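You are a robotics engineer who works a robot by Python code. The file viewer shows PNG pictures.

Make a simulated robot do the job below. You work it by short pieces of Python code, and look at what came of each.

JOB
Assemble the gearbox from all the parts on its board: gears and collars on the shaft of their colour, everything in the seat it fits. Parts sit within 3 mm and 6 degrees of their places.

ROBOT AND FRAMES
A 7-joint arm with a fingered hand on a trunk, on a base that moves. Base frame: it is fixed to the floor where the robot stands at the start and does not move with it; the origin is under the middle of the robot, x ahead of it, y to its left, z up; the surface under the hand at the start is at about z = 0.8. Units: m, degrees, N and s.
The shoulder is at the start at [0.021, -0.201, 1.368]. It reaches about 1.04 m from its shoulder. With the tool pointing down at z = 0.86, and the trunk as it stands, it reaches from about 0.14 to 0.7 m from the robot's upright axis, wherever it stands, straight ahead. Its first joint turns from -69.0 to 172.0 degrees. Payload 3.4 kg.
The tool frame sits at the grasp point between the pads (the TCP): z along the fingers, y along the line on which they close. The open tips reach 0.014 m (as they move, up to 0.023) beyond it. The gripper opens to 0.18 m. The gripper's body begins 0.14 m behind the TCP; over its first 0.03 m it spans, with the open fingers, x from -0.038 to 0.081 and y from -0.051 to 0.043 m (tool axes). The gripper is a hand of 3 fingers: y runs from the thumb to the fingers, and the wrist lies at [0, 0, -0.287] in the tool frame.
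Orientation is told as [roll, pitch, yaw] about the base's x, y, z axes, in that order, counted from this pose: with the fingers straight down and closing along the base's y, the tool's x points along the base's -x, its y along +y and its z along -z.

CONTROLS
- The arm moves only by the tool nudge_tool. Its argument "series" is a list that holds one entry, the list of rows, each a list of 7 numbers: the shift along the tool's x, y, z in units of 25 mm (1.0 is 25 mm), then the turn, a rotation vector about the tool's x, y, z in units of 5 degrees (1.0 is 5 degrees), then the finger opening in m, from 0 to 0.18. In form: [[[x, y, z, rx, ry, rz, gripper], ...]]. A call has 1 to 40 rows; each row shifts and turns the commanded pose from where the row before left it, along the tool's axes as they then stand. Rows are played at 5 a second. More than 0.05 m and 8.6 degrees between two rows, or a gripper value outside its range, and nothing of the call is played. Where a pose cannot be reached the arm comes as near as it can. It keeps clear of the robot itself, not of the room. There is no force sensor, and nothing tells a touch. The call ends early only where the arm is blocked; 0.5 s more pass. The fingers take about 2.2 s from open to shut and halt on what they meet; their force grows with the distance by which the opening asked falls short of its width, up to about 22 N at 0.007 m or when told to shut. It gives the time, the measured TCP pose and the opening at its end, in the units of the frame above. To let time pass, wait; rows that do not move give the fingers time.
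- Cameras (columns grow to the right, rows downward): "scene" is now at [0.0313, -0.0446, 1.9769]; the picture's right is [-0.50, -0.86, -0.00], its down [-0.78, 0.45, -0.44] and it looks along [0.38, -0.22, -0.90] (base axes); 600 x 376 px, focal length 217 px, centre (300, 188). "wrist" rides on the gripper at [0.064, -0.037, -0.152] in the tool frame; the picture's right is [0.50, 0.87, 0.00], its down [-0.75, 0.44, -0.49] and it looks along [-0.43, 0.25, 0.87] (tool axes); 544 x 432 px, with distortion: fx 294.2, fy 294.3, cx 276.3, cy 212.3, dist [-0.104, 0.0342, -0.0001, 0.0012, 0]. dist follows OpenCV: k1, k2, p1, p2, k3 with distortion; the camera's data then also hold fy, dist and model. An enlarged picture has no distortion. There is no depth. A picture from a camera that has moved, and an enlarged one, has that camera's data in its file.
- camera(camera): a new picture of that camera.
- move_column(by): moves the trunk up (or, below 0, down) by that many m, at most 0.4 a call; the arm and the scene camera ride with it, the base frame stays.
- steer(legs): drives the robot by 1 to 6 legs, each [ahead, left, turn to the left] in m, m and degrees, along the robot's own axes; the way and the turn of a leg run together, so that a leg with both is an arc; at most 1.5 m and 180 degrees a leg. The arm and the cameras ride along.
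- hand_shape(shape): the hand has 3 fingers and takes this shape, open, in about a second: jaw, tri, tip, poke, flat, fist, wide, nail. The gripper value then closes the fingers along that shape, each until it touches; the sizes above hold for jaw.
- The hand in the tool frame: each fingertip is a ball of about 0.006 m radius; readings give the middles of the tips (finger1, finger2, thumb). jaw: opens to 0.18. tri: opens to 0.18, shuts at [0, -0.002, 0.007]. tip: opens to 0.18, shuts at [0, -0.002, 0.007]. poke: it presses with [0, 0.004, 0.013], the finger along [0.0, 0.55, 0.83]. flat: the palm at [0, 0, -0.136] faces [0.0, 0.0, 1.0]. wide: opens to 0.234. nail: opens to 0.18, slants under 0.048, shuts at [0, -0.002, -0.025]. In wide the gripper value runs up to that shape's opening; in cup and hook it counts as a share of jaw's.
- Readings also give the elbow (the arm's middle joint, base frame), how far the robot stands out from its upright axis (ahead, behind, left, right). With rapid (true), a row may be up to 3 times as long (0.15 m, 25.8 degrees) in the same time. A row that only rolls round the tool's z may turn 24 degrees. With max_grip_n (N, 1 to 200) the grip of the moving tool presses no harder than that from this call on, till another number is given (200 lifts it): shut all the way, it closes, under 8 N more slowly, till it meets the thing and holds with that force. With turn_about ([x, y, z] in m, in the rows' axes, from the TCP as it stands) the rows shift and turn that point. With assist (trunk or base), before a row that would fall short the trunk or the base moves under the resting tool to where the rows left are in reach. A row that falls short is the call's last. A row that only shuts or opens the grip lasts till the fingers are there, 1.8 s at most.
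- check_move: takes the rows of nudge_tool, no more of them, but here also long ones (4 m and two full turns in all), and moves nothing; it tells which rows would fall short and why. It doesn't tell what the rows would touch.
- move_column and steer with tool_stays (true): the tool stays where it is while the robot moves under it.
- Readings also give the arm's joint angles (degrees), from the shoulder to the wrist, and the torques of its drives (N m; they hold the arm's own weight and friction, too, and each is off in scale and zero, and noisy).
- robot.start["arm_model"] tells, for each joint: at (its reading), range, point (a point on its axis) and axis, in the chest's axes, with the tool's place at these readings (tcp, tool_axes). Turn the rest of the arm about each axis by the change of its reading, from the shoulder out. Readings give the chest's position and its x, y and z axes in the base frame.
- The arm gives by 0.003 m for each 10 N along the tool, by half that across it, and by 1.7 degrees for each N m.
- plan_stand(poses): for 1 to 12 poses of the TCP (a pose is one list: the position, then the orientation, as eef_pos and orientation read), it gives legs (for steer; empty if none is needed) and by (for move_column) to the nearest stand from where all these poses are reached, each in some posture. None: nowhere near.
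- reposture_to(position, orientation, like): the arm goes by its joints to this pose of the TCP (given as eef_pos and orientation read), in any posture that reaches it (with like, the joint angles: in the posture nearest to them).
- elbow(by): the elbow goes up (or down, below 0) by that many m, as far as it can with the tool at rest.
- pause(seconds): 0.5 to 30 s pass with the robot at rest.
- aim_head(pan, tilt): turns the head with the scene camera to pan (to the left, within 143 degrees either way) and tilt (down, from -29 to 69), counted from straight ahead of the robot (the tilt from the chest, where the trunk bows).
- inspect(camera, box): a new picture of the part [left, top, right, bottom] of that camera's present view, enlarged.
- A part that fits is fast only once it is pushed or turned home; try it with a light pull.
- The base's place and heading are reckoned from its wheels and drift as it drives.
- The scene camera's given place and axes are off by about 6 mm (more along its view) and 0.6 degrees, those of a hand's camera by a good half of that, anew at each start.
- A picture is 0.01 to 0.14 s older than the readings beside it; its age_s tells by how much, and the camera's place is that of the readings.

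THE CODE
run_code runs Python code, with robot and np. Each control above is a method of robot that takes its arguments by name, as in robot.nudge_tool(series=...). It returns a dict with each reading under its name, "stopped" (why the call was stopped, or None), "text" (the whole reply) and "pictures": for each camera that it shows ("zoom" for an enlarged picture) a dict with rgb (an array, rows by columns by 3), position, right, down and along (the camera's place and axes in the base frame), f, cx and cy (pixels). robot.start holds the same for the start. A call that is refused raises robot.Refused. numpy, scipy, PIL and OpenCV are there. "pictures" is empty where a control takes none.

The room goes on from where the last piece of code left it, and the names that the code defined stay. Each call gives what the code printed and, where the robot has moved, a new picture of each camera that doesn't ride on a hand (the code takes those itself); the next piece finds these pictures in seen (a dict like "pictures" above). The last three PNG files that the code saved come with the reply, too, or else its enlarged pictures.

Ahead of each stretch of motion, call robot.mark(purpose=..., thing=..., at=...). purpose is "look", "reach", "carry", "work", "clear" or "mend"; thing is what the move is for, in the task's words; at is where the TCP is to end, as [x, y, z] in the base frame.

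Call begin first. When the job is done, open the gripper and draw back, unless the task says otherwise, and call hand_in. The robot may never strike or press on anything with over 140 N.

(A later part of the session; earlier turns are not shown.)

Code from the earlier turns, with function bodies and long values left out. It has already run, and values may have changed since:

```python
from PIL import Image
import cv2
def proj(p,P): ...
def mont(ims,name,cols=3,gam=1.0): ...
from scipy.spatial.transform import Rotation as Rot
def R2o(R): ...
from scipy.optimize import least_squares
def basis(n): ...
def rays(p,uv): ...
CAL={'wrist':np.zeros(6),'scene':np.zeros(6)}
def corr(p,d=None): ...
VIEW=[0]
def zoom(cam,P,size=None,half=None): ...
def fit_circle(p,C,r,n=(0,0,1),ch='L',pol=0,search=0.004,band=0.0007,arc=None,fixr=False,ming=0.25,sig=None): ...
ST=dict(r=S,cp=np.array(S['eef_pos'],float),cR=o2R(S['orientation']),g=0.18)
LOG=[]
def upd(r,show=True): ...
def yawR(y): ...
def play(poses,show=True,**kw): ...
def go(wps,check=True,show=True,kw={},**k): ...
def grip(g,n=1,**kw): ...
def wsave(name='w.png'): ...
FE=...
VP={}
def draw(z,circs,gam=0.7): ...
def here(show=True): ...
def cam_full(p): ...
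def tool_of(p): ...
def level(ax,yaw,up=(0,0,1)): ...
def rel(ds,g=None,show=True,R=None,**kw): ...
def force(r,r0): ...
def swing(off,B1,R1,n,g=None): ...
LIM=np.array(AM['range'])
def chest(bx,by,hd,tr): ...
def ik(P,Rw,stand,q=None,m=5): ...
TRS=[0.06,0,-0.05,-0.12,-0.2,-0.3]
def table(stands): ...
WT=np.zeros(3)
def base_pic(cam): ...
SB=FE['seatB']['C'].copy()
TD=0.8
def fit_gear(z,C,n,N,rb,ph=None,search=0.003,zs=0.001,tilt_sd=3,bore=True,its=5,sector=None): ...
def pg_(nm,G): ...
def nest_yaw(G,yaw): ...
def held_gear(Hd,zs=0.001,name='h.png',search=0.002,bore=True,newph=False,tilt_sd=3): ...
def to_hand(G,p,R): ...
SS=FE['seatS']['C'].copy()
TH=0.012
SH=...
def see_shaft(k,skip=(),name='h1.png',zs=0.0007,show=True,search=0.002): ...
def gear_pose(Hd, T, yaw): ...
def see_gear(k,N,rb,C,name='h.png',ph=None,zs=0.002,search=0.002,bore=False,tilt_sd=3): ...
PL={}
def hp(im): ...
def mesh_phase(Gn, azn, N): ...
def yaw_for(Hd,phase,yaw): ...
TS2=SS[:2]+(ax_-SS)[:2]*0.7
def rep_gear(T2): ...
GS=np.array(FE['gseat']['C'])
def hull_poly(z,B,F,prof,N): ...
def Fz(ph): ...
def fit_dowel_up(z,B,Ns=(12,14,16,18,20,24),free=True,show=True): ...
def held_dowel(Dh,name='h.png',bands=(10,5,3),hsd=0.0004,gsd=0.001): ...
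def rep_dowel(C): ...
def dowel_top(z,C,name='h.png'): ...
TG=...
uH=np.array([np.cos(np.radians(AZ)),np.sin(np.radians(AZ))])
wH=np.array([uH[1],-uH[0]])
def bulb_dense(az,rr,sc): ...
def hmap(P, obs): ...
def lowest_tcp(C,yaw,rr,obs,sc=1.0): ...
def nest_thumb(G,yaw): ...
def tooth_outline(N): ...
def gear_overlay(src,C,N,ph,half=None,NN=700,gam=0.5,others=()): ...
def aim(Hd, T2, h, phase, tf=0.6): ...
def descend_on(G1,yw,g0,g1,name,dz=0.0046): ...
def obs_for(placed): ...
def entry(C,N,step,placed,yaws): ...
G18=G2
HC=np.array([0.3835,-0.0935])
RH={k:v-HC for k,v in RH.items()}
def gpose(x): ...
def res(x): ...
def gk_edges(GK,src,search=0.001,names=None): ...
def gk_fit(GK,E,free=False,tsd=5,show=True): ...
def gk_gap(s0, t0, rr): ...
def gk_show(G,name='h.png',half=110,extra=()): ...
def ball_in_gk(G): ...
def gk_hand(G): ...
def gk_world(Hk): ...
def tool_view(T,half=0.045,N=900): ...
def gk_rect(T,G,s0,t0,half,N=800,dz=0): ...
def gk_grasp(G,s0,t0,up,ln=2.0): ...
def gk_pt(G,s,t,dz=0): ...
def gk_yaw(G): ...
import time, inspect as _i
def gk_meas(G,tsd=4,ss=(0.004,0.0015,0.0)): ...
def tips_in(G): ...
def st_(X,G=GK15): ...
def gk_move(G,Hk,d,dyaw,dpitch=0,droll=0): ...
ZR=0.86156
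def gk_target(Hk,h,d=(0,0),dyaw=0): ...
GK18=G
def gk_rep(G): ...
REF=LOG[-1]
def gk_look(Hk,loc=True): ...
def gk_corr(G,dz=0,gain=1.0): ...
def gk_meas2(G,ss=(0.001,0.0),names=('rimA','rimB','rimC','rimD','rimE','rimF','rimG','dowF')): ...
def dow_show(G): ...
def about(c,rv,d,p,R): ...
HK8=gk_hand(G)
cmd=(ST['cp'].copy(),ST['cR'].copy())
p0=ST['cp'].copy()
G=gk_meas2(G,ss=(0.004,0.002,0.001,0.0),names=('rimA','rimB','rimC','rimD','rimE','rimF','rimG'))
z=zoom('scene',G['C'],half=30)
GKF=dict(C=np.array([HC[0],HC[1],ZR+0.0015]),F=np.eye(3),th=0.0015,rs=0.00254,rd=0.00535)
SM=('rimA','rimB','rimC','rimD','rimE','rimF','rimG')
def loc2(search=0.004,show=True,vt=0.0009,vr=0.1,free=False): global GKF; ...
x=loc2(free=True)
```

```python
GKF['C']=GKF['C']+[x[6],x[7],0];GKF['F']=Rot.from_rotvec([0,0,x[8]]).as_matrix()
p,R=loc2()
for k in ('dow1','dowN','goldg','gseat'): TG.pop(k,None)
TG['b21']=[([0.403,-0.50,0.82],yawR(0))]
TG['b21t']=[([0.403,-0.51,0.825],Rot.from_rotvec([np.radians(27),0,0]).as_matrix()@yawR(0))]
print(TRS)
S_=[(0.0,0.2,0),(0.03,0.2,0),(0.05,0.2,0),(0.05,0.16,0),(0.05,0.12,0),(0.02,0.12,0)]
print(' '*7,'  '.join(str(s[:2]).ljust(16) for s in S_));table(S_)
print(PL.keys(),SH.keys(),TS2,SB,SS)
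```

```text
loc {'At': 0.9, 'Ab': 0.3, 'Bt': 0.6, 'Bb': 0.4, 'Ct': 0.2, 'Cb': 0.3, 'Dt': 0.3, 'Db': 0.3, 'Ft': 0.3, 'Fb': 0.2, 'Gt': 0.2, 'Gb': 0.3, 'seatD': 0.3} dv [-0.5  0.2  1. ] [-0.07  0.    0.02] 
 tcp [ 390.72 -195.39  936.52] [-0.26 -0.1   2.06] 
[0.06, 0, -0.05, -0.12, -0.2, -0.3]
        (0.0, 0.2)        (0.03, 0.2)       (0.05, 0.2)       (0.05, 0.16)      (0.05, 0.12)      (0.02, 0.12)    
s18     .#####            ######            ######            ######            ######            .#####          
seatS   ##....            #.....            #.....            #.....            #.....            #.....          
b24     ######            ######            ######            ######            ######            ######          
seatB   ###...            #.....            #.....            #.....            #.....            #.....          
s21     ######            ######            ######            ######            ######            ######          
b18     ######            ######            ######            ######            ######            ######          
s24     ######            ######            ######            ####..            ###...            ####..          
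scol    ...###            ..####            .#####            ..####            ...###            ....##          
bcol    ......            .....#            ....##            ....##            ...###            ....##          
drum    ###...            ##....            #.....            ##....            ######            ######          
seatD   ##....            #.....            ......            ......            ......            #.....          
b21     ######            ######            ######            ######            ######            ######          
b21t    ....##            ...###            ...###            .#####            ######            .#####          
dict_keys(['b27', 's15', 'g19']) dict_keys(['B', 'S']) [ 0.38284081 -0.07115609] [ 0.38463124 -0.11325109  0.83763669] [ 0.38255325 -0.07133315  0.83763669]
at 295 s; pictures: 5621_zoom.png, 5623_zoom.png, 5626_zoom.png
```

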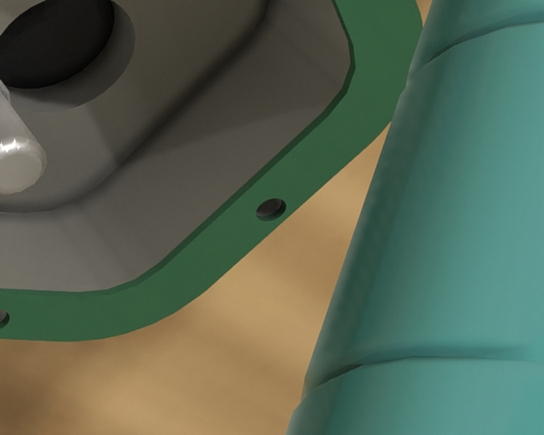

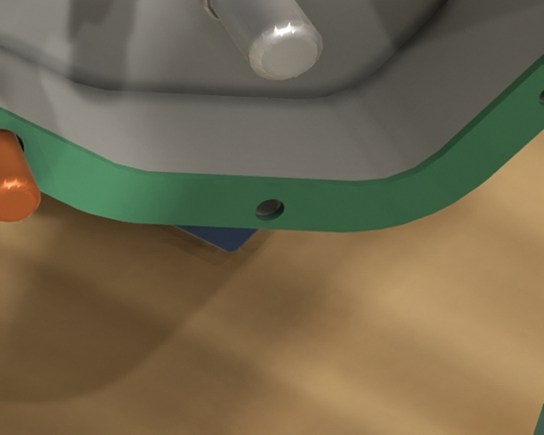

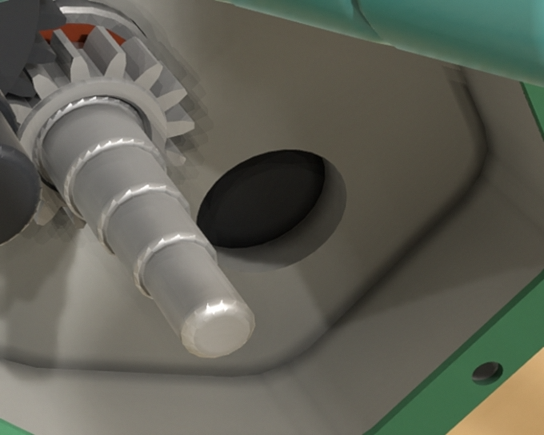

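```python
t0=time.time();out=[]
need=['seatS','seatB','s18','b21t','b24','s21','b18','s24']
TG['seatS']=[([0.3825,-0.071,0.872],yawR(-57)),([0.3825,-0.071,0.945],yawR(-57))]
TG['seatB']=[([0.385,-0.113,0.872],yawR(-22)),([0.385,-0.113,0.945],yawR(-22))]
TG['s18']=[([0.635,0.297,0.828],yawR(-57)),([0.635,0.297,0.87],yawR(-57))]
for bx in (-0.06,-0.04,-0.02,0.0,0.02,0.04):
  for by in (0.04,0.08,0.12,0.16,0.2,0.24):
    for tr in (0.06,0.0,-0.05,-0.1,-0.15,-0.2):
        ok=lambda k:all(ik(P,Rw,(bx,by,0,tr))[0]<1e-3 for P,Rw in TG[k])
        if all(ok(k) for k in need): out.append((bx,by,tr,[k for k in('drum','seatD','scol','bcol') if ok(k)]))
print(time.time()-t0)
for o in out: print(o)
z=zoom('scene',[0.44,-0.47,0.81],half=25);Image.fromarray(cv2.resize(z['rgb'],None,fx=2,fy=2,interpolation=cv2.INTER_CUBIC)).save('b.png')
```

```text
11.466820001602173
(-0.06, 0.12, -0.2, ['drum', 'seatD'])
(-0.06, 0.16, -0.15, ['drum', 'seatD'])
(-0.06, 0.16, -0.2, ['drum', 'seatD'])
at 295 s; pictures: b.png
```

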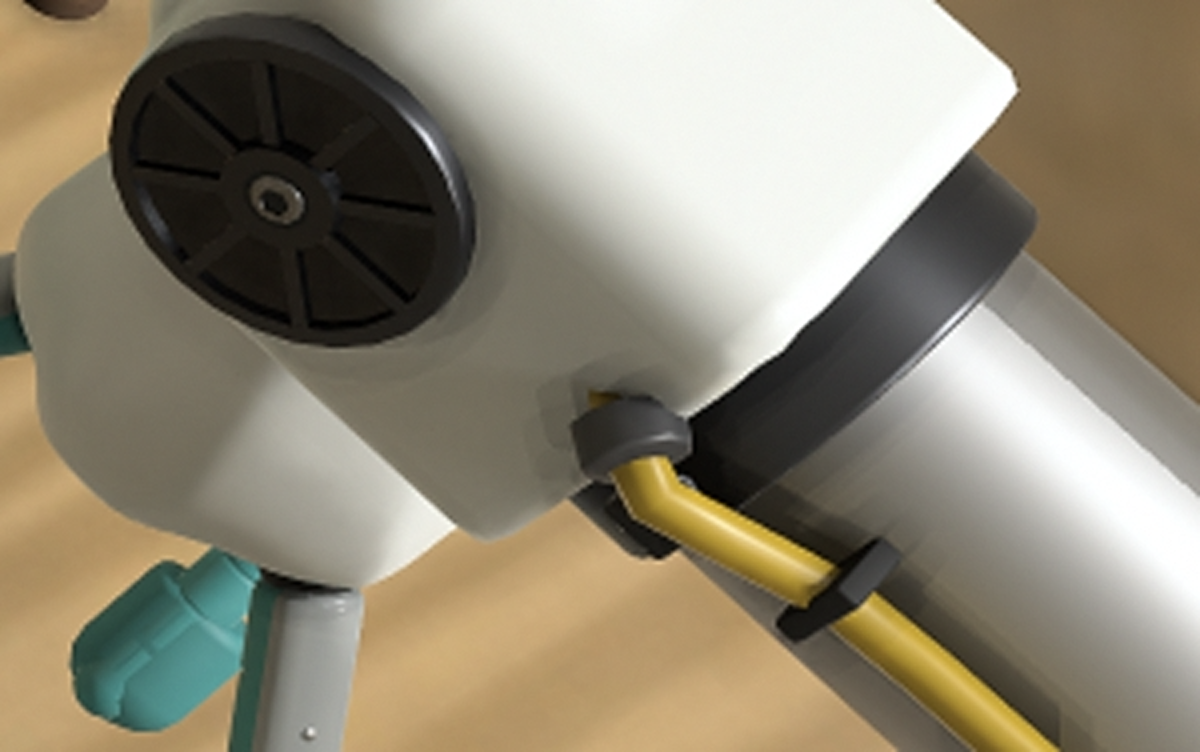

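```python
print(LOG[-1]['chest position'],LOG[-1]['robot x, y, heading'],LOG[-1]['trunk travel left (down, up)'],[np.round(chest(0.03,0.3986,0,t)[0],3) for t in(-0.18,-0.2,-0.22)],LIM)
def marg(k,st):
    for m in (20,17,14,11,8,5,2):
        if all(ik(P,Rw,st,m=m)[0]<1e-3 for P,Rw in TG[k]): return m
    return -1
for st in [(-0.06,0.15,0,-0.21),(-0.07,0.16,0,-0.21),(-0.08,0.18,0,-0.21),(-0.07,0.18,0,-0.21),(-0.06,0.18,0,-0.21),(-0.08,0.15,0,-0.21),(-0.07,0.13,0,-0.21)]:
    print(st,{k:marg(k,st) for k in need+['drum','seatD']})
```

```text
[0.0644, 0.3906, 1.1517] [0.03, 0.3986, 0.0] [-0.26, 0.282] [array([0.058, 0.394, 1.186]), array([0.065, 0.394, 1.166]), array([0.072, 0.394, 1.146])] [[ -66.  170.]
 [ -23.  147.]
 [-147.  147.]
 [   2.  144.]
 [-164.  164.]
 [-115.  115.]
 [-172.  172.]]
(-0.06, 0.15, 0, -0.21) {'seatS': 5, 'seatB': 5, 's18': 14, 'b21t': 20, 'b24': 20, 's21': 20, 'b18': 20, 's24': 14, 'drum': 11, 'seatD': 5}
(-0.07, 0.16, 0, -0.21) {'seatS': 5, 'seatB': 8, 's18': 14, 'b21t': 20, 'b24': 20, 's21': 20, 'b18': 20, 's24': 17, 'drum': 14, 'seatD': 5}
(-0.08, 0.18, 0, -0.21) {'seatS': 8, 'seatB': 11, 's18': 14, 'b21t': -1, 'b24': 20, 's21': 20, 'b18': 20, 's24': 20, 'drum': 11, 'seatD': 8}
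(-0.07, 0.18, 0, -0.21) {'seatS': 5, 'seatB': 8, 's18': 17, 'b21t': -1, 'b24': 20, 's21': 20, 'b18': 20, 's24': 20, 'drum': 11, 'seatD': 5}
(-0.06, 0.18, 0, -0.21) {'seatS': 5, 'seatB': 5, 's18': 20, 'b21t': 14, 'b24': 20, 's21': 20, 'b18': 20, 's24': 17, 'drum': 8, 'seatD': 5}
(-0.08, 0.15, 0, -0.21) {'seatS': 8, 'seatB': 8, 's18': 8, 'b21t': 20, 'b24': 20, 's21': 20, 'b18': 20, 's24': 17, 'drum': 14, 'seatD': 8}
(-0.07, 0.13, 0, -0.21) {'seatS': 5, 'seatB': 8, 's18': 8, 'b21t': 20, 'b24': 20, 's21': 20, 'b18': 20, 's24': 14, 'drum': 17, 'seatD': 5}
at 295 s; pictures: none, as the robot has not moved
```

```python
robot.mark(purpose='reach',thing='black 24T gear',at=[0.5,-0.462,0.828])
r=robot.steer(legs=[[-0.105,-0.24,0]]);upd(r,False);print(r['stopped'],r['robot x, y, heading'],r['eef_pos'])
r=robot.hand_shape(shape='jaw');upd(r,False);ST['g']=0.18;print(r['width'],r['fingertips'],r['joint angles'])
here();wsave('w.png')
z=zoom('scene',[0.44,-0.47,0.81],half=30);Image.fromarray(cv2.resize(z['rgb'],None,fx=2,fy=2,interpolation=cv2.INTER_CUBIC)).save('b.png')
```

```text
None [-0.0743, 0.1556, 0.5] [0.2871, -0.4345, 0.938]
0.1772 [[0.081, 0.0461, 0.0073], [-0.0803, 0.0478, 0.0075], [0.0005, -0.0956, 0.0078]] [98.7, 103.4, -79.2, 118.3, 95.1, -101.7, -76.4]
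tcp [ 288.69 -434.45  936.59] [-0.21  0.07  2.02]
at 298 s; pictures: scene, w.png, b.png
```

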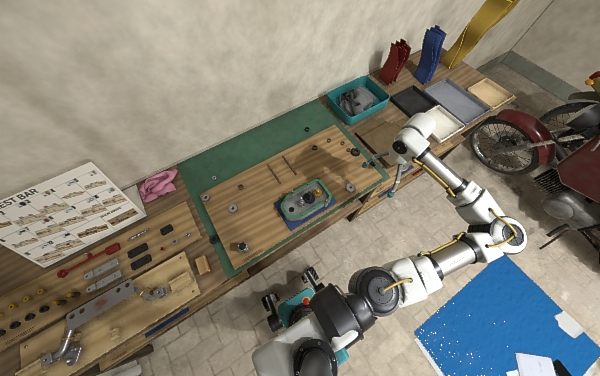

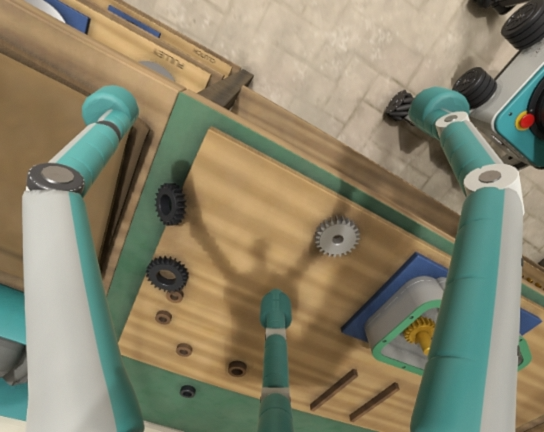

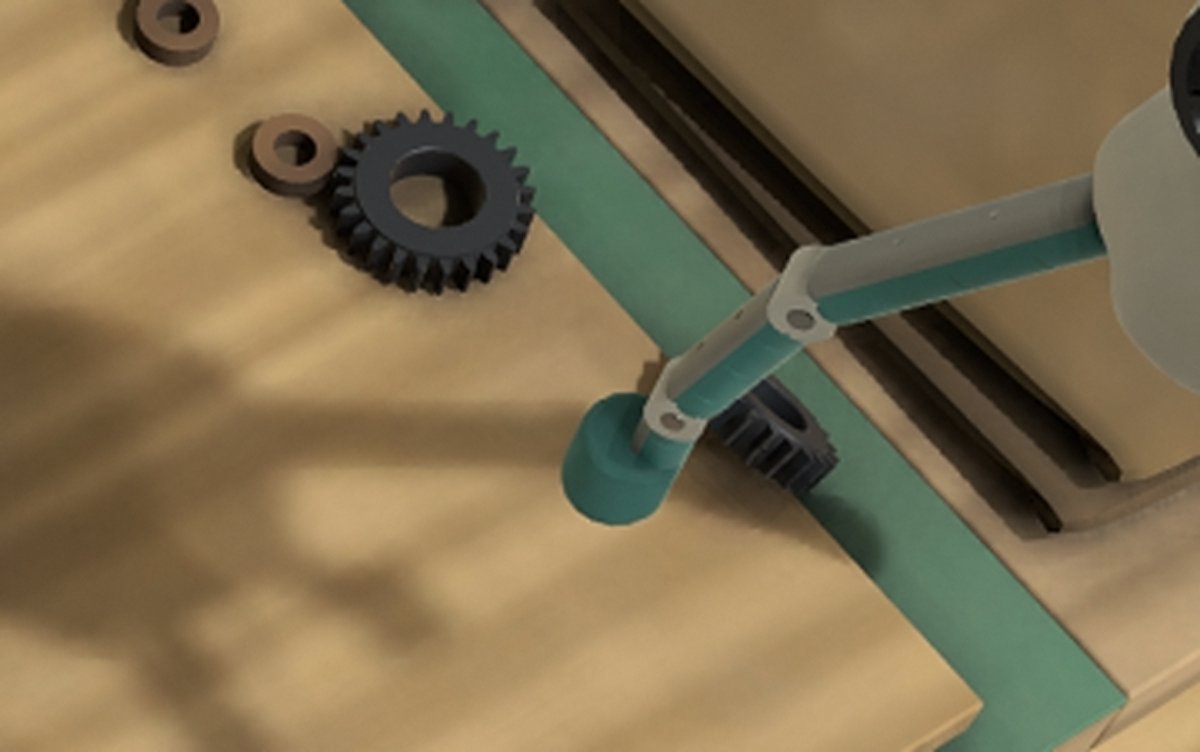

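```python
def register2(search=0.008,extra=(),scene=False):
    global WT
    A=[];B_=[];w=[];VP.pop(('wrist',VIEW[0]),None)
    for cam in ['wrist']+['scene']*scene:
        bp=base_pic(cam);bp['cam']=cam;bp=corr(bp);H,W=bp['rgb'].shape[:2]
        for nm in list(SM)+list(extra):
            if nm in SM: C=GKF['C']+GKF['F'][:,:2]@RH[nm]-[0,0,0.00075];r_=0.0023;ch,pol='GR',1
            else: F=FE[nm];C,r_,ch,pol=np.array(F['C']),F['r'],F['ch'],F['pol']
            u,v=proj(bp,C)
            if (C-bp['position'])@bp['along']<0.05 or not(8<u<W-8 and 8<v<H-8): continue
            z=zoom(cam,C,size=r_*1.3+search+0.003);zz=z
            if nm in SM:
                c=z['rgb'].astype(float);gi=np.clip((c[...,1]-c[...,0])/(c[...,1]+10),-0.05,0.3)*300;zz=dict(z,rgb=np.stack([gi*0,gi/2,gi*0],-1))
            try: f=fit_circle(zz,C,r_,ch=ch,pol=pol,search=search,band=0.0008,ming=0.12)
            except Exception: continue
            if f['frac']>0.72 and abs(f['r']-r_)<0.0005+0.015*r_:
                A.append(f['C'][:2]);B_.append(C[:2]);w.append(1/0.0005 if cam=='wrist' else 1/0.0015);print(cam,nm,np.round((f['C']-C)[:2]*1000,1),end='; ')
    A,B_,w=np.array(A),np.array(B_),np.array(w);c=B_.mean(0)
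    def res(x):
        R2=np.array([[np.cos(x[2]),-np.sin(x[2])],[np.sin(x[2]),np.cos(x[2])]]);return np.concatenate([(((A-c)@R2.T+c+x[:2]-B_)*w[:,None]).ravel(),[x[2]/np.radians(0.5)]])
    x=least_squares(res,np.zeros(3),x_scale=[.001,.001,.002],loss='soft_l1').x;R2=np.array([[np.cos(x[2]),-np.sin(x[2])],[np.sin(x[2]),np.cos(x[2])]])
    WT=np.array(list(R2@(WT[:2]-c)+c+x[:2])+[WT[2]+x[2]]);print('\nshift',np.round(x[:2]*1000,1),round(np.degrees(x[2]),2),'res',np.round(np.abs(res(x)).max(),1))
register2(extra=('s24','ring1'),scene=True)
here()
B24=np.array([0.500,-0.462,0.8237])
z=cam_full(zoom('wrist',B24,size=0.036));G1=fit_gear(z,B24,(0,0,1),24,0.0122,search=0.006,zs=0.001,tilt_sd=1);pg_('b24',G1)
z2=cam_full(zoom('wrist',[0.403,-0.50,0.815],size=0.036));wz=z2
z3=cam_full(zoom('scene',B24,half=25));G3=fit_gear(z3,B24,(0,0,1),24,0.0122,search=0.006,zs=0.001,tilt_sd=1);pg_('b24 scene',G3)
mont([G1['im'],(255*(z2['rgb']/255.)**.6).astype(np.uint8)],'a.png',cols=2)
```

```text
wrist s24 [2.3 2.6]; wrist ring1 [2.7 2.4]; scene s24 [1.1 2. ]; scene ring1 [1.2 2.6]; 
shift [-2.4 -2.5] 0.04 res 0.8
tcp [ 286.4  -437.07  936.59] [-0.21  0.07  2.06]
b24 [ 499.27 -462.23  824.28] tilt [ 0.04 -0.04] phase 0.71 inl 0.79 {0: -0.004, 1: -0.006, 2: 0.051}
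b24 scene [ 498.92 -461.63  823.76] tilt [0.25 0.06] phase 0.61 inl 0.45 {0: 0.001, 1: 0.001, 2: -0.022}
at 298 s; pictures: a.png
```

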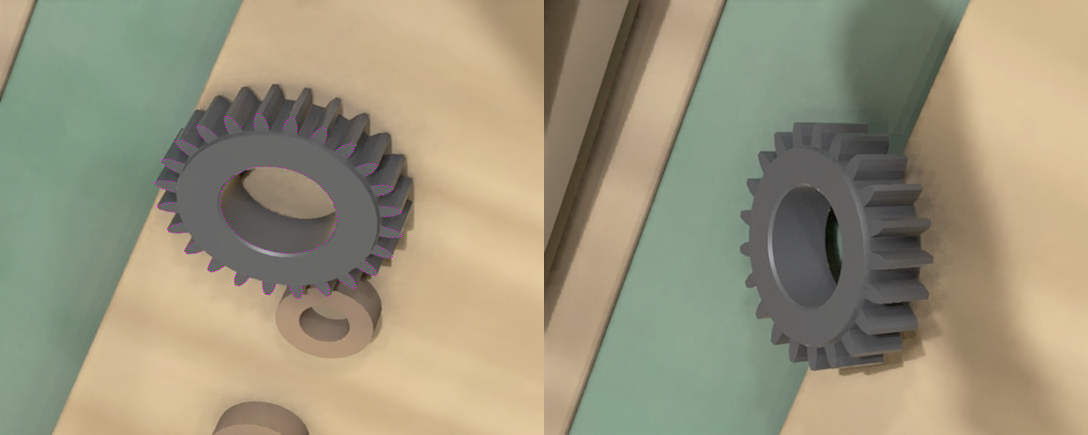

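```python
yw=nest_yaw(G1,-44);print(yw)
pk=G1['C']*[1,1,0]+[0,0,0.8237+0.0046]
robot.mark(purpose='reach',thing='black 24T gear',at=[round(float(v),4) for v in pk])
r=go([(pk+[-0.02,0,0.07],yawR(yw+4),0.08),(pk+[0,0,0.03],yawR(yw),0.066)],v=0.04,v1=0.008,blend=0.04)
p,R=here();z=cam_full(zoom('wrist',G1['C'],size=0.034));G1b=fit_gear(z,G1['C'],(0,0,1),24,0.0122,ph=G1['ph'],search=0.004,zs=0.001,tilt_sd=1);pg_('b24',G1b);Image.fromarray(G1b['im']).save('h.png');wsave('w.png')
```

```text
-36.78868535444534
t 300.3 pos [0.5002, -0.4602, 0.8588] ori [-0.1, 0.2, -36.8] w 0.0631 stopped None
  cmd-meas mm [-0.9 -2.  -0.5] tips [[0.0321, 0.0174, 0.008], [-0.0312, 0.018, 0.0071], [-0.0007, -0.0381, 0.0061]] q [90.3, 71.8, -81.7, 78.3, 87.3, -92.0, -46.5] elbow [0.1333, -0.3987, 1.1406] tq [17.63, 3.15, 9.44, 0.66, -0.54, 0.11, -0.03]
tcp [ 499.59 -462.    858.78] [ -0.08   0.15 -36.72]
b24 [ 499.97 -461.22  823.15] tilt [0.14 0.02] phase 0.76 inl 0.86 {0: -0.002, 1: -0.014, 2: -0.021}
at 300 s; pictures: scene, h.png, w.png
```

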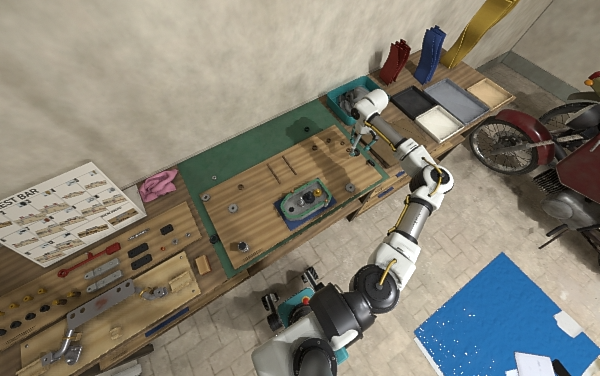

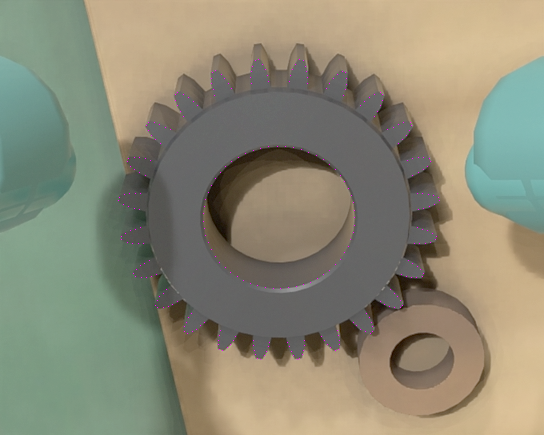

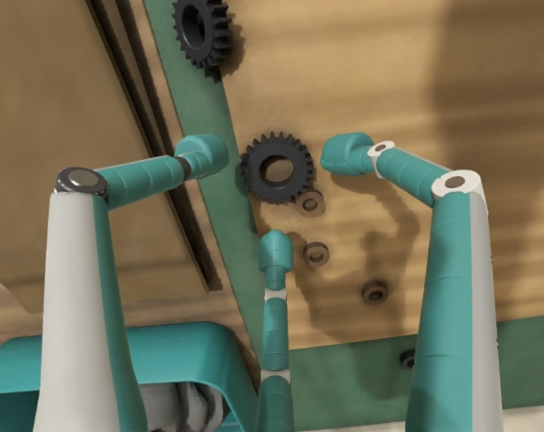

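```python
G1b['C'][2]=0.8235
G2=descend_on(G1b,nest_yaw(G1b,yw),0.063,0.060,'b24')
```

```text
tcp [ 499.68 -461.87  828.62] [ -0.04   0.05 -36.64]
b24 [ 499.51 -462.71  823.96] tilt [ 0.12 -0.02] phase 0.82 inl 0.85 {0: -0.01, 1: 0.003, 2: -0.017}
gear in tool [-0.37 -0.77  4.66] yaw want -36.68 force [ 0.  -0.3 -0.3]
at 301 s; pictures: scene, h.png
```

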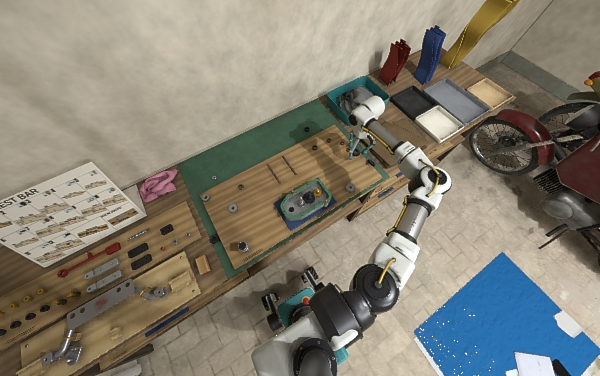

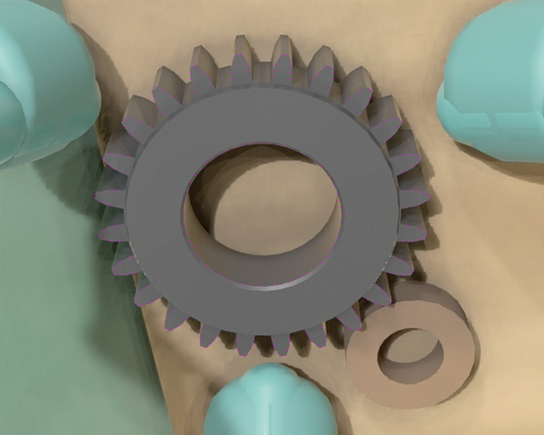

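```python
r=grip(0.0,max_grip_n=11)
p,R=here();Hd=to_hand(G2,p,R);Hd=held_gear(Hd,search=0.003)
def hmap(P,obs):
    d=(P[:,:2]-GS[:2])*1000;s=d@uH;t=np.abs(d@wH);h=np.full(len(P),SB[2])
    out=(s<-34.3)|(t>50)|((s<-20.7)&(t>36)&(np.hypot(s+20.7,t-36)>14));h[out]=0.86306
    for C,r_,top in obs: k=np.linalg.norm(P[:,:2]-np.array(C)[:2],axis=1)<r_;h[k]=np.maximum(h[k],top)
    return h
entry(SB,24,30.6,[],[-34,-31,-28,-25,-22,-19,-16])
entry(SS,18,30.6,['b24'],[-65,-62,-59,-57,-55,-52,-49])
print(SH['B']['T'],SH['B']['base'],SH['S']['base'],TH,TD)
```

```text
t 303.8 pos [0.5007, -0.4579, 0.8293] ori [-0.1, 0.1, -36.8] w 0.0472 stopped None
  cmd-meas mm [-1.  -4.  -0.7] tips [[0.0251, 0.0153, 0.0068], [-0.0254, 0.0151, 0.0067], [0.0001, -0.0283, 0.0067]] q [87.1, 71.5, -82.1, 78.2, 86.9, -88.4, -46.3] elbow [0.1338, -0.3954, 1.1336] tq [19.2, 3.84, 10.22, 0.57, -0.57, 0.01, -0.04]
tcp [ 499.89 -461.99  828.72] [-1.000e-02  7.000e-02 -3.664e+01]
gear in hand [-0.4   0.95  4.19] axis [0.12 0.53] | world  [ 500.76 -461.47  824.53] tilt [0.28 0.46] phase 0.71 inl 0.75 {0: -0.009, 1: -0.012, 2: -0.016}
    0.72 0 [(-34, np.float64(-19.0)), (-31, np.float64(4.8)), (-28, np.float64(12.1)), (-25, np.float64(11.8)), (-22, np.float64(11.8)), (-19, np.float64(-5.8)), (-16, np.float64(-10.2))]
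    1 0 [(-34, np.float64(-20.7)), (-31, np.float64(3.0)), (-28, np.float64(8.6)), (-25, np.float64(8.2)), (-22, np.float64(8.2)), (-19, np.float64(-7.1)), (-16, np.float64(-12.6))]
    0.86 3.5 [(-34, np.float64(-20.4)), (-31, np.float64(3.9)), (-28, np.float64(9.2)), (-25, np.float64(9.2)), (-22, np.float64(9.2)), (-19, np.float64(-10.1)), (-16, np.float64(-12.5))]
    0.72 0 [(-65, np.float64(2.0)), (-62, np.float64(3.2)), (-59, np.float64(4.8)), (-57, np.float64(6.7)), (-55, np.float64(4.6)), (-52, np.float64(3.1)), (-49, np.float64(1.9))]
    1 0 [(-65, np.float64(-0.8)), (-62, np.float64(0.8)), (-59, np.float64(3.1)), (-57, np.float64(5.7)), (-55, np.float64(2.8)), (-52, np.float64(0.7)), (-49, np.float64(-0.9))]
    0.86 3.5 [(-65, np.float64(1.2)), (-62, np.float64(2.9)), (-59, np.float64(6.2)), (-57, np.float64(14.5)), (-55, np.float64(5.6)), (-52, np.float64(2.7)), (-49, np.float64(1.0))]
[(0.064, 0.00845, -1, False), (0.052, 0.00995, -1, False), (0.0401, 0.01097, -1, False), (0.028, 0.01192, -1, False), (0.0133, 0.01512, 0, False), (0.078, 0.0083, 0, True)] [ 0.38463124 -0.11325109  0.82923669] [ 0.38255325 -0.07133315  0.82803669] 0.012 0.8
at 304 s; pictures: scene, h.png
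```

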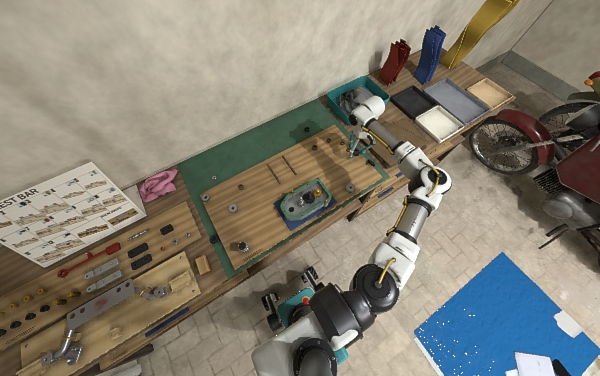

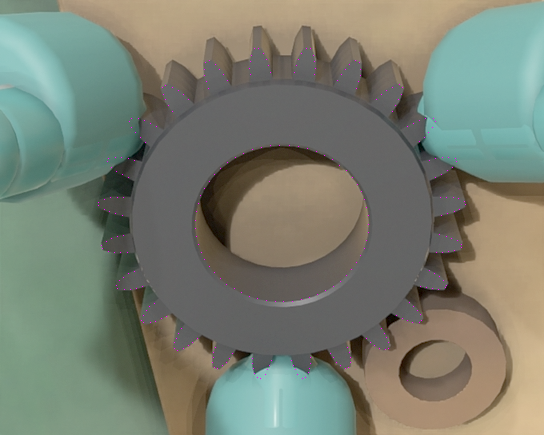

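```python
pT,RT=gear_pose(Hd,[SB[0],SB[1],0.917],-23.0)
robot.mark(purpose='carry',thing='black 24T gear',at=[round(float(v),4) for v in pT-[0,0,0.056]])
p0=ST['cp'].copy()
r=go([(p0+[0,0,0.03],None),(p0+[-0.02,0.06,0.115],yawR(-33)),(pT+[0.008,-0.02,0.012],RT),(pT,RT)],v=0.04,v0=0.008,v1=0.006,blend=0.04)
register2(search=0.005)
p,R=loc2(search=0.003)
Hd=held_gear(Hd);rep_gear(SB);wsave('w.png')
```

```text
t 307.5 pos [0.3842, -0.1093, 0.9313] ori [0.5, 0.1, -23.3] w 0.0467 stopped None
  cmd-meas mm [-0.3 -4.7  1.9] tips [[0.0249, 0.0158, 0.0069], [-0.0238, 0.016, 0.0069], [0.0004, -0.0272, 0.0061]] q [98.4, 68.9, -78.9, 134.2, 99.3, -98.3, -0.1] elbow [0.1523, -0.387, 1.1645] tq [15.93, 0.45, 9.41, -1.23, -0.49, 0.08, -0.06]
wrist rimB [-2.  -1.2]; wrist rimC [-1.8 -0.7]; wrist rimD [-2.3 -0.8]; wrist rimE [-2.5 -0.5]; wrist rimF [-2.3 -0.2]; wrist rimG [-2.1 -0.2]; 
shift [2.2 0.6] -0.08 res 1.2
loc {'Bt': 0.6, 'Bb': 0.4, 'Ct': 0.1, 'Cb': 0.2, 'Dt': 0.5, 'Db': 0.1, 'Et': 0.2, 'Eb': 0.1, 'Ft': 0.2, 'Fb': 0.2, 'Gt': 0.2, 'Gb': 0.2} dv [ 0.1 -0.2  0.9] [0.02 0.01 0.01] 
 tcp [ 384.63 -112.18  930.71] [  0.62   0.09 -23.38] 
gear in hand [-0.42  1.97  4.21] axis [0.19 1.27] | world  [ 385.81 -110.5   926.53] tilt [0.17 0.64] phase 13.96 inl 0.72 {0: 0.005, 1: -0.019, 2: 0.018}
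bottom [ 1.14  2.62 76.89]
at 308 s; pictures: scene, h.png, w.png
```

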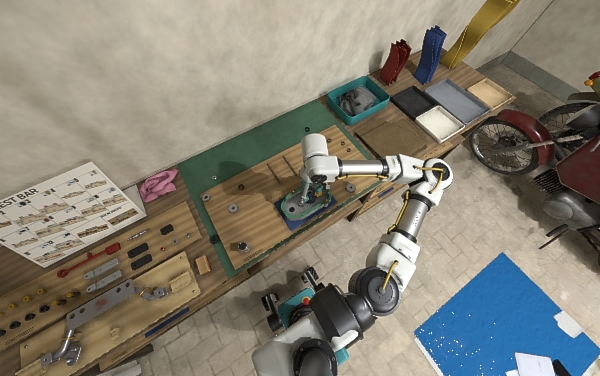

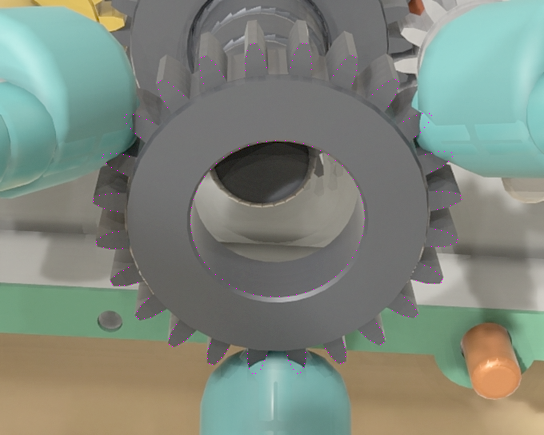

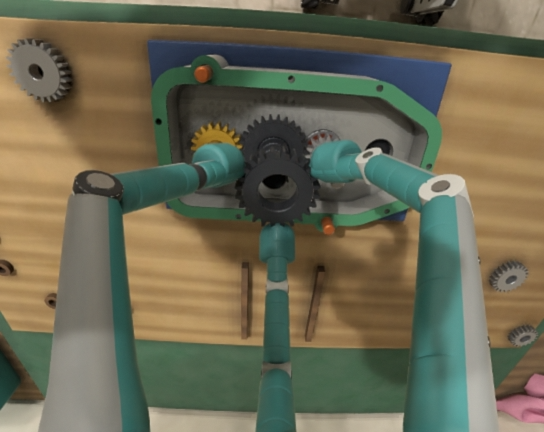

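```python
PHB=14.6
a1=aim(Hd,SB,73.5,PHB);a2=aim(Hd,SB,45.5,PHB);print(R2o(a2[1]))
r=go([a1,a2],v=0.012,v0=0.005,v1=0.004,blend=0.002,show=False);REF=LOG[-1]
p,R=loc2(search=0.002);Hd=held_gear(Hd,bore=False);rep_gear(SB)
B,n=see_shaft('B',skip=(2,3,4))
```

```text
[  1.01125313   0.14877301 -22.74189317]
loc {'Bt': 0.6, 'Bb': 0.3, 'Ct': 0.3, 'Cb': 0.2, 'Dt': 0.4, 'Db': 0.1, 'Et': 0.2, 'Eb': 0.2, 'Gt': 0.2, 'Gb': 0.1} dv [ 0.7 -0.5  0.1] [-0.06  0.03  0.12] 
 tcp [ 384.01 -115.78  899.75] [  1.17   0.15 -22.4 ] 
gear in hand [-0.38  2.13  4.38] axis [0.27 0.79] | world  [ 385.2  -113.86  895.41] tilt [-0.25 -0.3 ] phase 0.07 inl 0.73 {0: 0.002, 1: -0.013}
bottom [ 0.62 -0.55 45.78]
shaft B base off [ 7.14 -0.52  0.7 ] tilt [-5.81  0.68] 0.096 3
at 309 s; pictures: scene, h.png, h1.png
```

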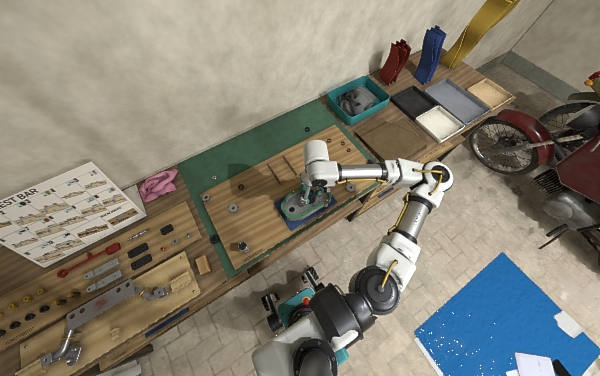

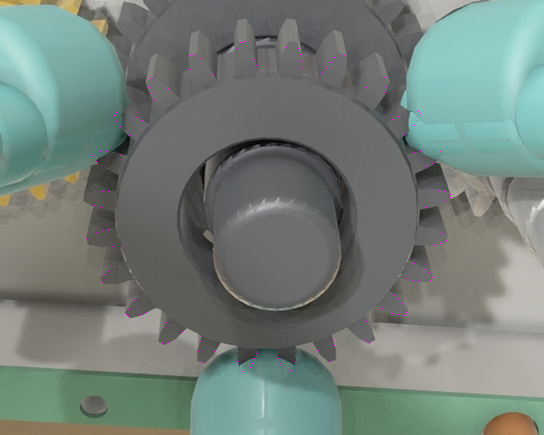

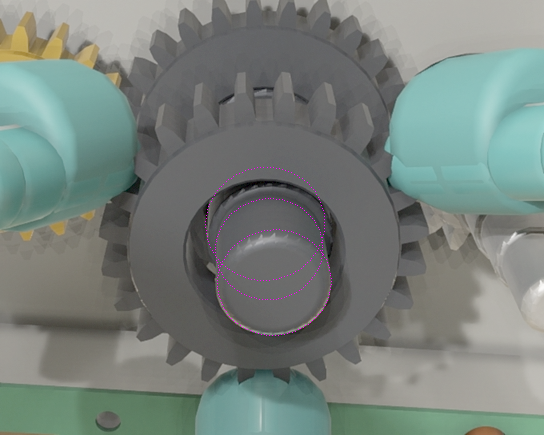

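```python
print(SH['S']['T'],SH['S']['base'])
def shaft_top(k,name='h1.png',search=0.0015):
    s=SH[k];t=s['T'][-1];C=s['base']+[0,0,t[0]];z=cam_full(zoom('wrist',C,size=0.014));d=C-z['position'];az=np.degrees(np.arctan2(d[1],d[0]))
    a,b,_=basis((0,0,1));az=np.degrees(np.arctan2(d@b,d@a))
    f=fit_circle(z,C,t[1],arc=[az-85,az+85],search=search,band=0.0004,fixr=True);Image.fromarray(draw(z,[(f['C'],t[1])],gam=0.6)).save(name)
    o=(f['C']-C)[:2]*1000;print('shaft top off',np.round(o,2),'rms',round(f['rms']*1000,3),round(f['frac'],2));return o
o=shaft_top('B')
```

```text
[(0.0634, 0.00494, -1, False), (0.0514, 0.00593, -1, False), (0.0395, 0.00694, -1, False), (0.0274, 0.00796, -1, False), (0.0121, 0.01144, 0, False), (0.078, 0.00492, 0, True)] [ 0.38255325 -0.07133315  0.82803669]
shaft top off [-0.15  0.36] rms 0.057 1.0
at 309 s; pictures: h1.png
```

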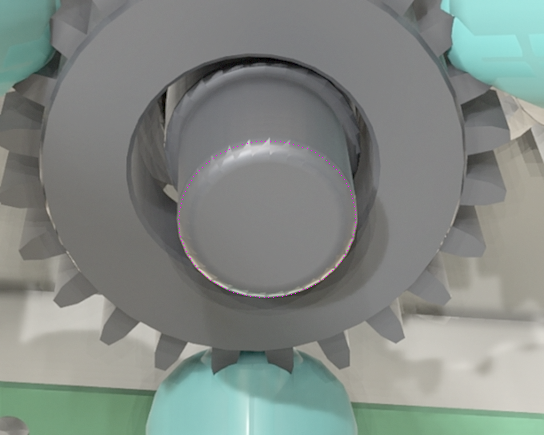

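```python
TB=SB[:2]+np.array([-0.1,0.22])/1000
a1=aim(Hd,TB,43.5,PHB);a2=aim(Hd,TB,32.8,PHB)
r=go([a1,a2],v=0.006,v0=0.003,v1=0.003,blend=0.001,show=False);print(force(LOG[-1],REF))
cmd=(ST['cp'].copy(),ST['cR'].copy())
p,R=loc2(search=0.002);Hd=held_gear(Hd,bore=False);rep_gear(TB);o=shaft_top('B')
```

```text
[ 0.2  0.4 -0.4]
loc {'Ab': 0.1, 'Bt': 0.6, 'Bb': 0.3, 'Ct': 0.3, 'Cb': 0.2, 'Dt': 0.3, 'Db': 0.1, 'Et': 0.2, 'Eb': 0.2, 'Gt': 0.2, 'Gb': 0.1} dv [ 0.8  0.1 -0.3] [-0.05 -0.06 -0.02] 
 tcp [ 383.45 -115.54  886.6 ] [  0.6   -0.22 -22.91] 
gear in hand [-0.34  2.14  4.29] axis [0.26 0.84] | world  [ 384.63 -113.66  882.33] tilt [-0.35  0.41] phase 14.58 inl 0.72 {0: 0.002, 1: -0.021}
bottom [ 0.18 -0.72 32.69]
shaft top off [-0.21  0.3 ] rms 0.061 0.92
at 310 s; pictures: scene, h.png, h1.png
```

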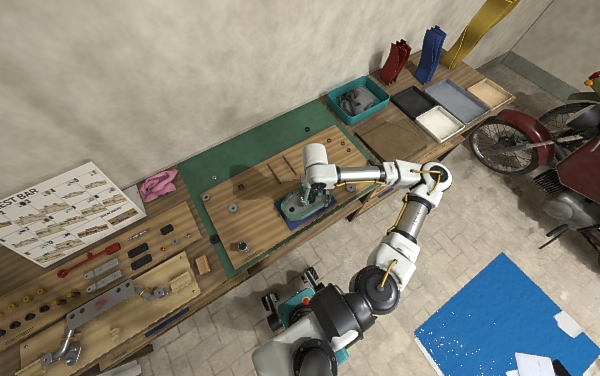

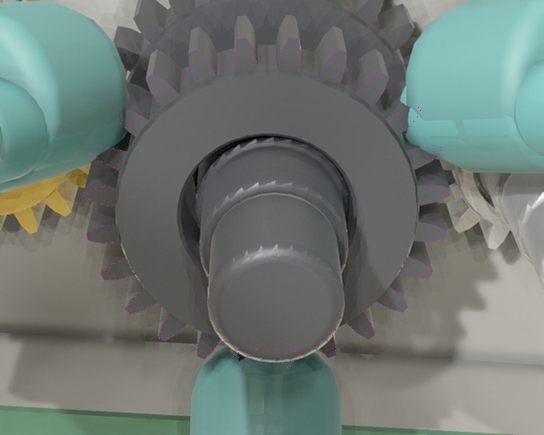

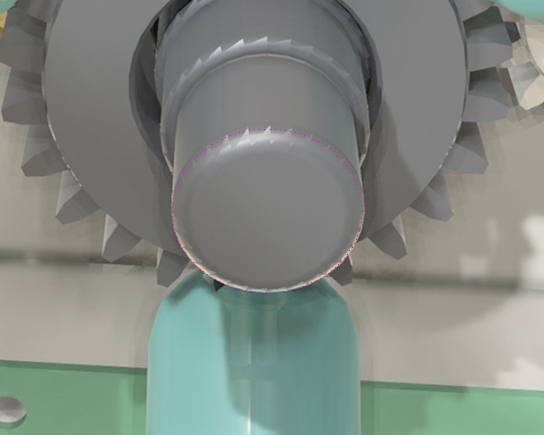

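```python
T2=TB+np.array([0,0.15])/1000
a1=aim(Hd,T2,31.6,PHB);a2=aim(Hd,T2,29.3,PHB);a3=aim(Hd,T2,27,PHB)
r=play([(*a,0.0) for a in(a1,a2,a3)],show=False);print(force(LOG[-1],REF))
cmd=(ST['cp'].copy(),ST['cR'].copy())
p,R=loc2(search=0.002);Hd=held_gear(Hd,bore=False);d=rep_gear(TB)
```

```text
[-0.4  0.3 -0.7]
loc {'At': 1.0, 'Ab': 0.3, 'Bt': 0.5, 'Bb': 0.4, 'Ct': 0.3, 'Cb': 0.2, 'Dt': 0.3, 'Db': 0.1, 'Et': 0.2, 'Eb': 0.2, 'Gt': 0.2, 'Gb': 0.1} dv [ 0.6 -0.6 -0.2] [-0.05  0.09 -0.15] 
 tcp [ 383.75 -114.97  881.32] [  0.64   0.43 -22.9 ] 
gear in hand [-0.5   2.35  4.08] axis [-0.54  0.6 ] | world  [ 385.12 -112.95  877.26] tilt [ 0.87 -0.42] phase 14.21 inl 0.69 {0: 0.004, 1: -0.018}
bottom [ 0.4   0.17 27.63]
at 311 s; pictures: scene, h.png
```

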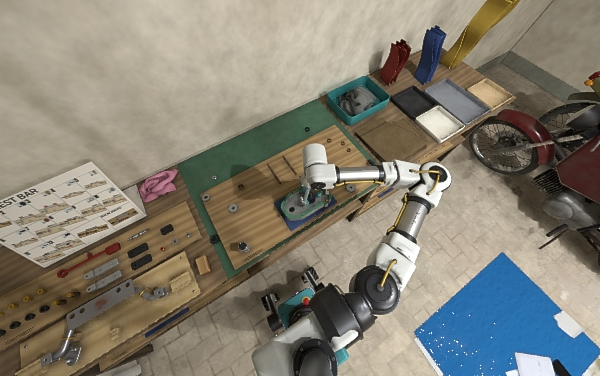

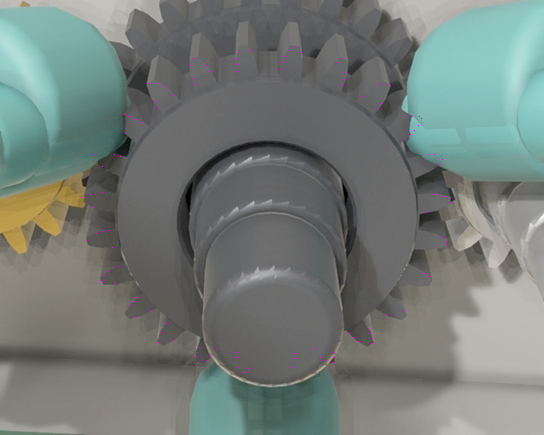

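```python
ST['cp'],ST['cR']=cmd
r=rel([[-0.1,0,-2],[-0.2,0,-4]],show=False);print(force(LOG[-1],REF))
robot.mark(purpose='clear',thing='black 24T gear',at=[0.384,-0.115,0.93])
r=grip(0.055,show=False)
cmd=(ST['cp'].copy(),ST['cR'].copy())
p,R=loc2(search=0.002)
Gp=see_gear('b24',24,0.0122,np.array([TB[0],TB[1],SB[2]+0.0306]),search=0.002,zs=0.003)
ST['cp'],ST['cR']=cmd
```

```text
[ 0.3 -1.  -0.8]
loc {'At': 0.7, 'Ab': 0.3, 'Bt': 0.5, 'Bb': 0.4, 'Ct': 0.4, 'Cb': 0.2, 'Dt': 0.3, 'Db': 0.1, 'Et': 0.2, 'Eb': 0.2, 'Gt': 0.2, 'Gb': 0.2} dv [ 1.6 -1.1  0.7] [-0.05  0.02  0.06] 
 tcp [ 383.5  -114.31  877.21] [  0.7    0.37 -22.91] 
b24 [ 384.63 -112.67  868.21] tilt [0.12 0.06] phase 14.14 inl 0.68 {0: -0.008, 1: -0.018}
   top - (axis, floor) [ 0.1   0.37 30.58]
at 314 s; pictures: scene, h.png
```

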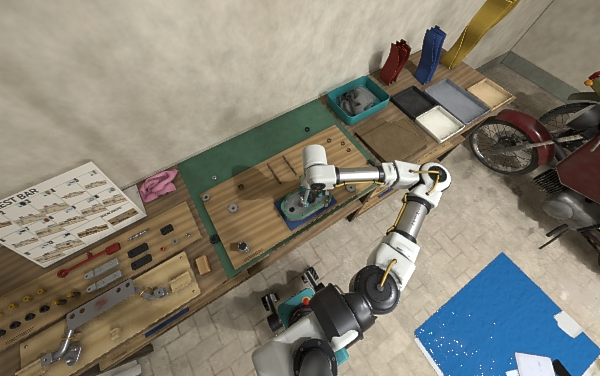

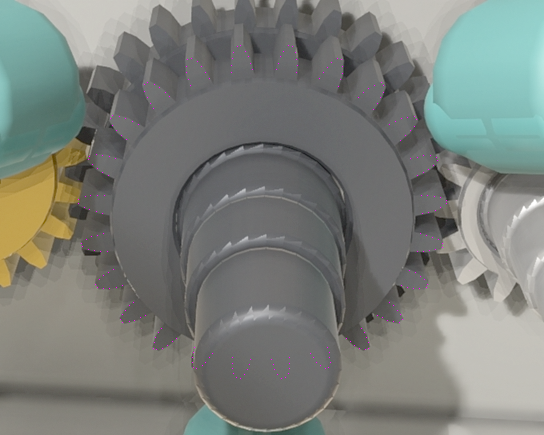

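```python
PL['b24']=Gp
from matplotlib.path import Path as _P
def dense(P,n=6):
    Q=np.roll(P,-1,0);return np.concatenate([P+(Q-P)*t for t in np.arange(n)/n])
def window(Gn,C,N):
    A=dense(tooth_outline(Gn['N']))@Fz(Gn['ph'])[:2,:2].T+Gn['C'][:2];pa=_P(tooth_outline(Gn['N'])@Fz(Gn['ph'])[:2,:2].T+Gn['C'][:2]);ok=[]
    d=np.array(C)[:2]-Gn['C'][:2];m=mesh_phase(Gn,np.degrees(np.arctan2(d[1],d[0])),N)
    for e in np.arange(-8,8.01,0.25):
        O=tooth_outline(N)@Fz(np.radians(m+e))[:2,:2].T+np.array(C)[:2]
        if not(pa.contains_points(dense(O)).any() or _P(O).contains_points(A).any()): ok.append(e)
    return round(m,2),(min(ok),max(ok)) if ok else None
print(window(Gp,TS2,18))
entry(SS,18,30.6,['b24'],[-57,-56,-55,-54,-53,-52])
print(G18['C'],np.degrees(G18['ph']))
```

```text
Traceback (most recent call last):
  File "code241", line 2, in <module>
    from matplotlib.path import Path as _P
ModuleNotFoundError: No module named 'matplotlib'
at 314 s; pictures: none, as the robot has not moved
```

```python
def dense(P,n=4):
    Q=np.roll(P,-1,0);return np.concatenate([P+(Q-P)*t for t in np.arange(n)/n])
def inside(poly,pts):
    c=(poly*1000).astype(np.float32).reshape(-1,1,2);return any(cv2.pointPolygonTest(c,(float(x),float(y)),False)>0 for x,y in pts*1000)
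def window(Gn,C,N):
    C=np.array(C)[:2];A0=tooth_outline(Gn['N'])@Fz(Gn['ph'])[:2,:2].T+Gn['C'][:2];A=dense(A0);A=A[np.linalg.norm(A-C,axis=1)<(N+2.2)/1000];ok=[]
    d=C-Gn['C'][:2];m=mesh_phase(Gn,np.degrees(np.arctan2(d[1],d[0])),N)
    for e in np.arange(-8,8.01,0.25):
        O=tooth_outline(N)@Fz(np.radians(m+e))[:2,:2].T+C;Od=dense(O);Od=Od[np.linalg.norm(Od-Gn['C'][:2],axis=1)<(Gn['N']+2.2)/1000]
        if not(inside(A0,Od) or inside(O,A)): ok.append(e)
    return round(m,2),(min(ok),max(ok)) if ok else None,round(np.linalg.norm(d)*1000,2)
print(window(Gp,TS2,18))
entry(SS,18,30.6,['b24'],[-57,-56,-55,-54,-53,-52])
print(G18['C'],np.degrees(G18['ph']))
```

```text
(np.float64(6.93), None, np.float64(41.55))
    0.72 0 [(-57, np.float64(6.7)), (-56, np.float64(5.5)), (-55, np.float64(4.6)), (-54, np.float64(3.9)), (-53, np.float64(3.6)), (-52, np.float64(3.1))]
    1 0 [(-57, np.float64(5.7)), (-56, np.float64(4.0)), (-55, np.float64(2.8)), (-54, np.float64(1.9)), (-53, np.float64(1.3)), (-52, np.float64(0.7))]
    0.86 3.5 [(-57, np.float64(14.5)), (-56, np.float64(13.9)), (-55, np.float64(5.6)), (-54, np.float64(4.2)), (-53, np.float64(3.5)), (-52, np.float64(2.7))]
[0.63493645 0.29692114 0.82301113] 16.14471590976894
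at 314 s; pictures: none, as the robot has not moved
```

```python
for dd in (41.6,41.8,42.0,42.3,42.6):
    C=Gp['C'][:2]+uH*dd/1000;print(dd,window(Gp,C,18))
for k in PL: pg_(k,PL[k])
print(window(PL['b27'],PL['s15']['C'],15))
o=shaft_top('B',name='h1.png');o=shaft_top('S',name='h2.png')
```

```text
41.6 (np.float64(7.78), (np.float64(-2.0), np.float64(2.0)), np.float64(41.6))
41.8 (np.float64(7.78), (np.float64(-2.25), np.float64(2.5)), np.float64(41.8))
42.0 (np.float64(7.78), (np.float64(-2.5), np.float64(2.75)), np.float64(42.0))
42.3 (np.float64(7.78), (np.float64(-2.75), np.float64(3.0)), np.float64(42.3))
42.6 (np.float64(7.78), (np.float64(-3.25), np.float64(3.25)), np.float64(42.6))
b27 [ 384.54 -113.21  856.28] tilt [0.07 0.02] phase 4.93 inl 0.58 {0: 0.005, 1: -0.016}
s15 [382.44 -70.87 856.48] tilt [0.29 0.15] phase 13.98 inl 0.74 {0: -0.009, 1: -0.015}
g19 [ 386.64 -159.24  856.61] tilt [ 0.03 -0.1 ] phase 8.04 inl 0.84 {0: -0.009, 1: -0.022}
b24 [ 384.63 -112.67  868.21] tilt [0.12 0.06] phase 14.14 inl 0.68 {0: -0.008, 1: -0.018}
(np.float64(11.08), (np.float64(-3.75), np.float64(3.5)), np.float64(42.39))
shaft top off [-0.22  0.35] rms 0.072 0.73
shaft top off [0.61 0.86] rms 0.055 0.75
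at 314 s; pictures: h1.png, h2.png
```

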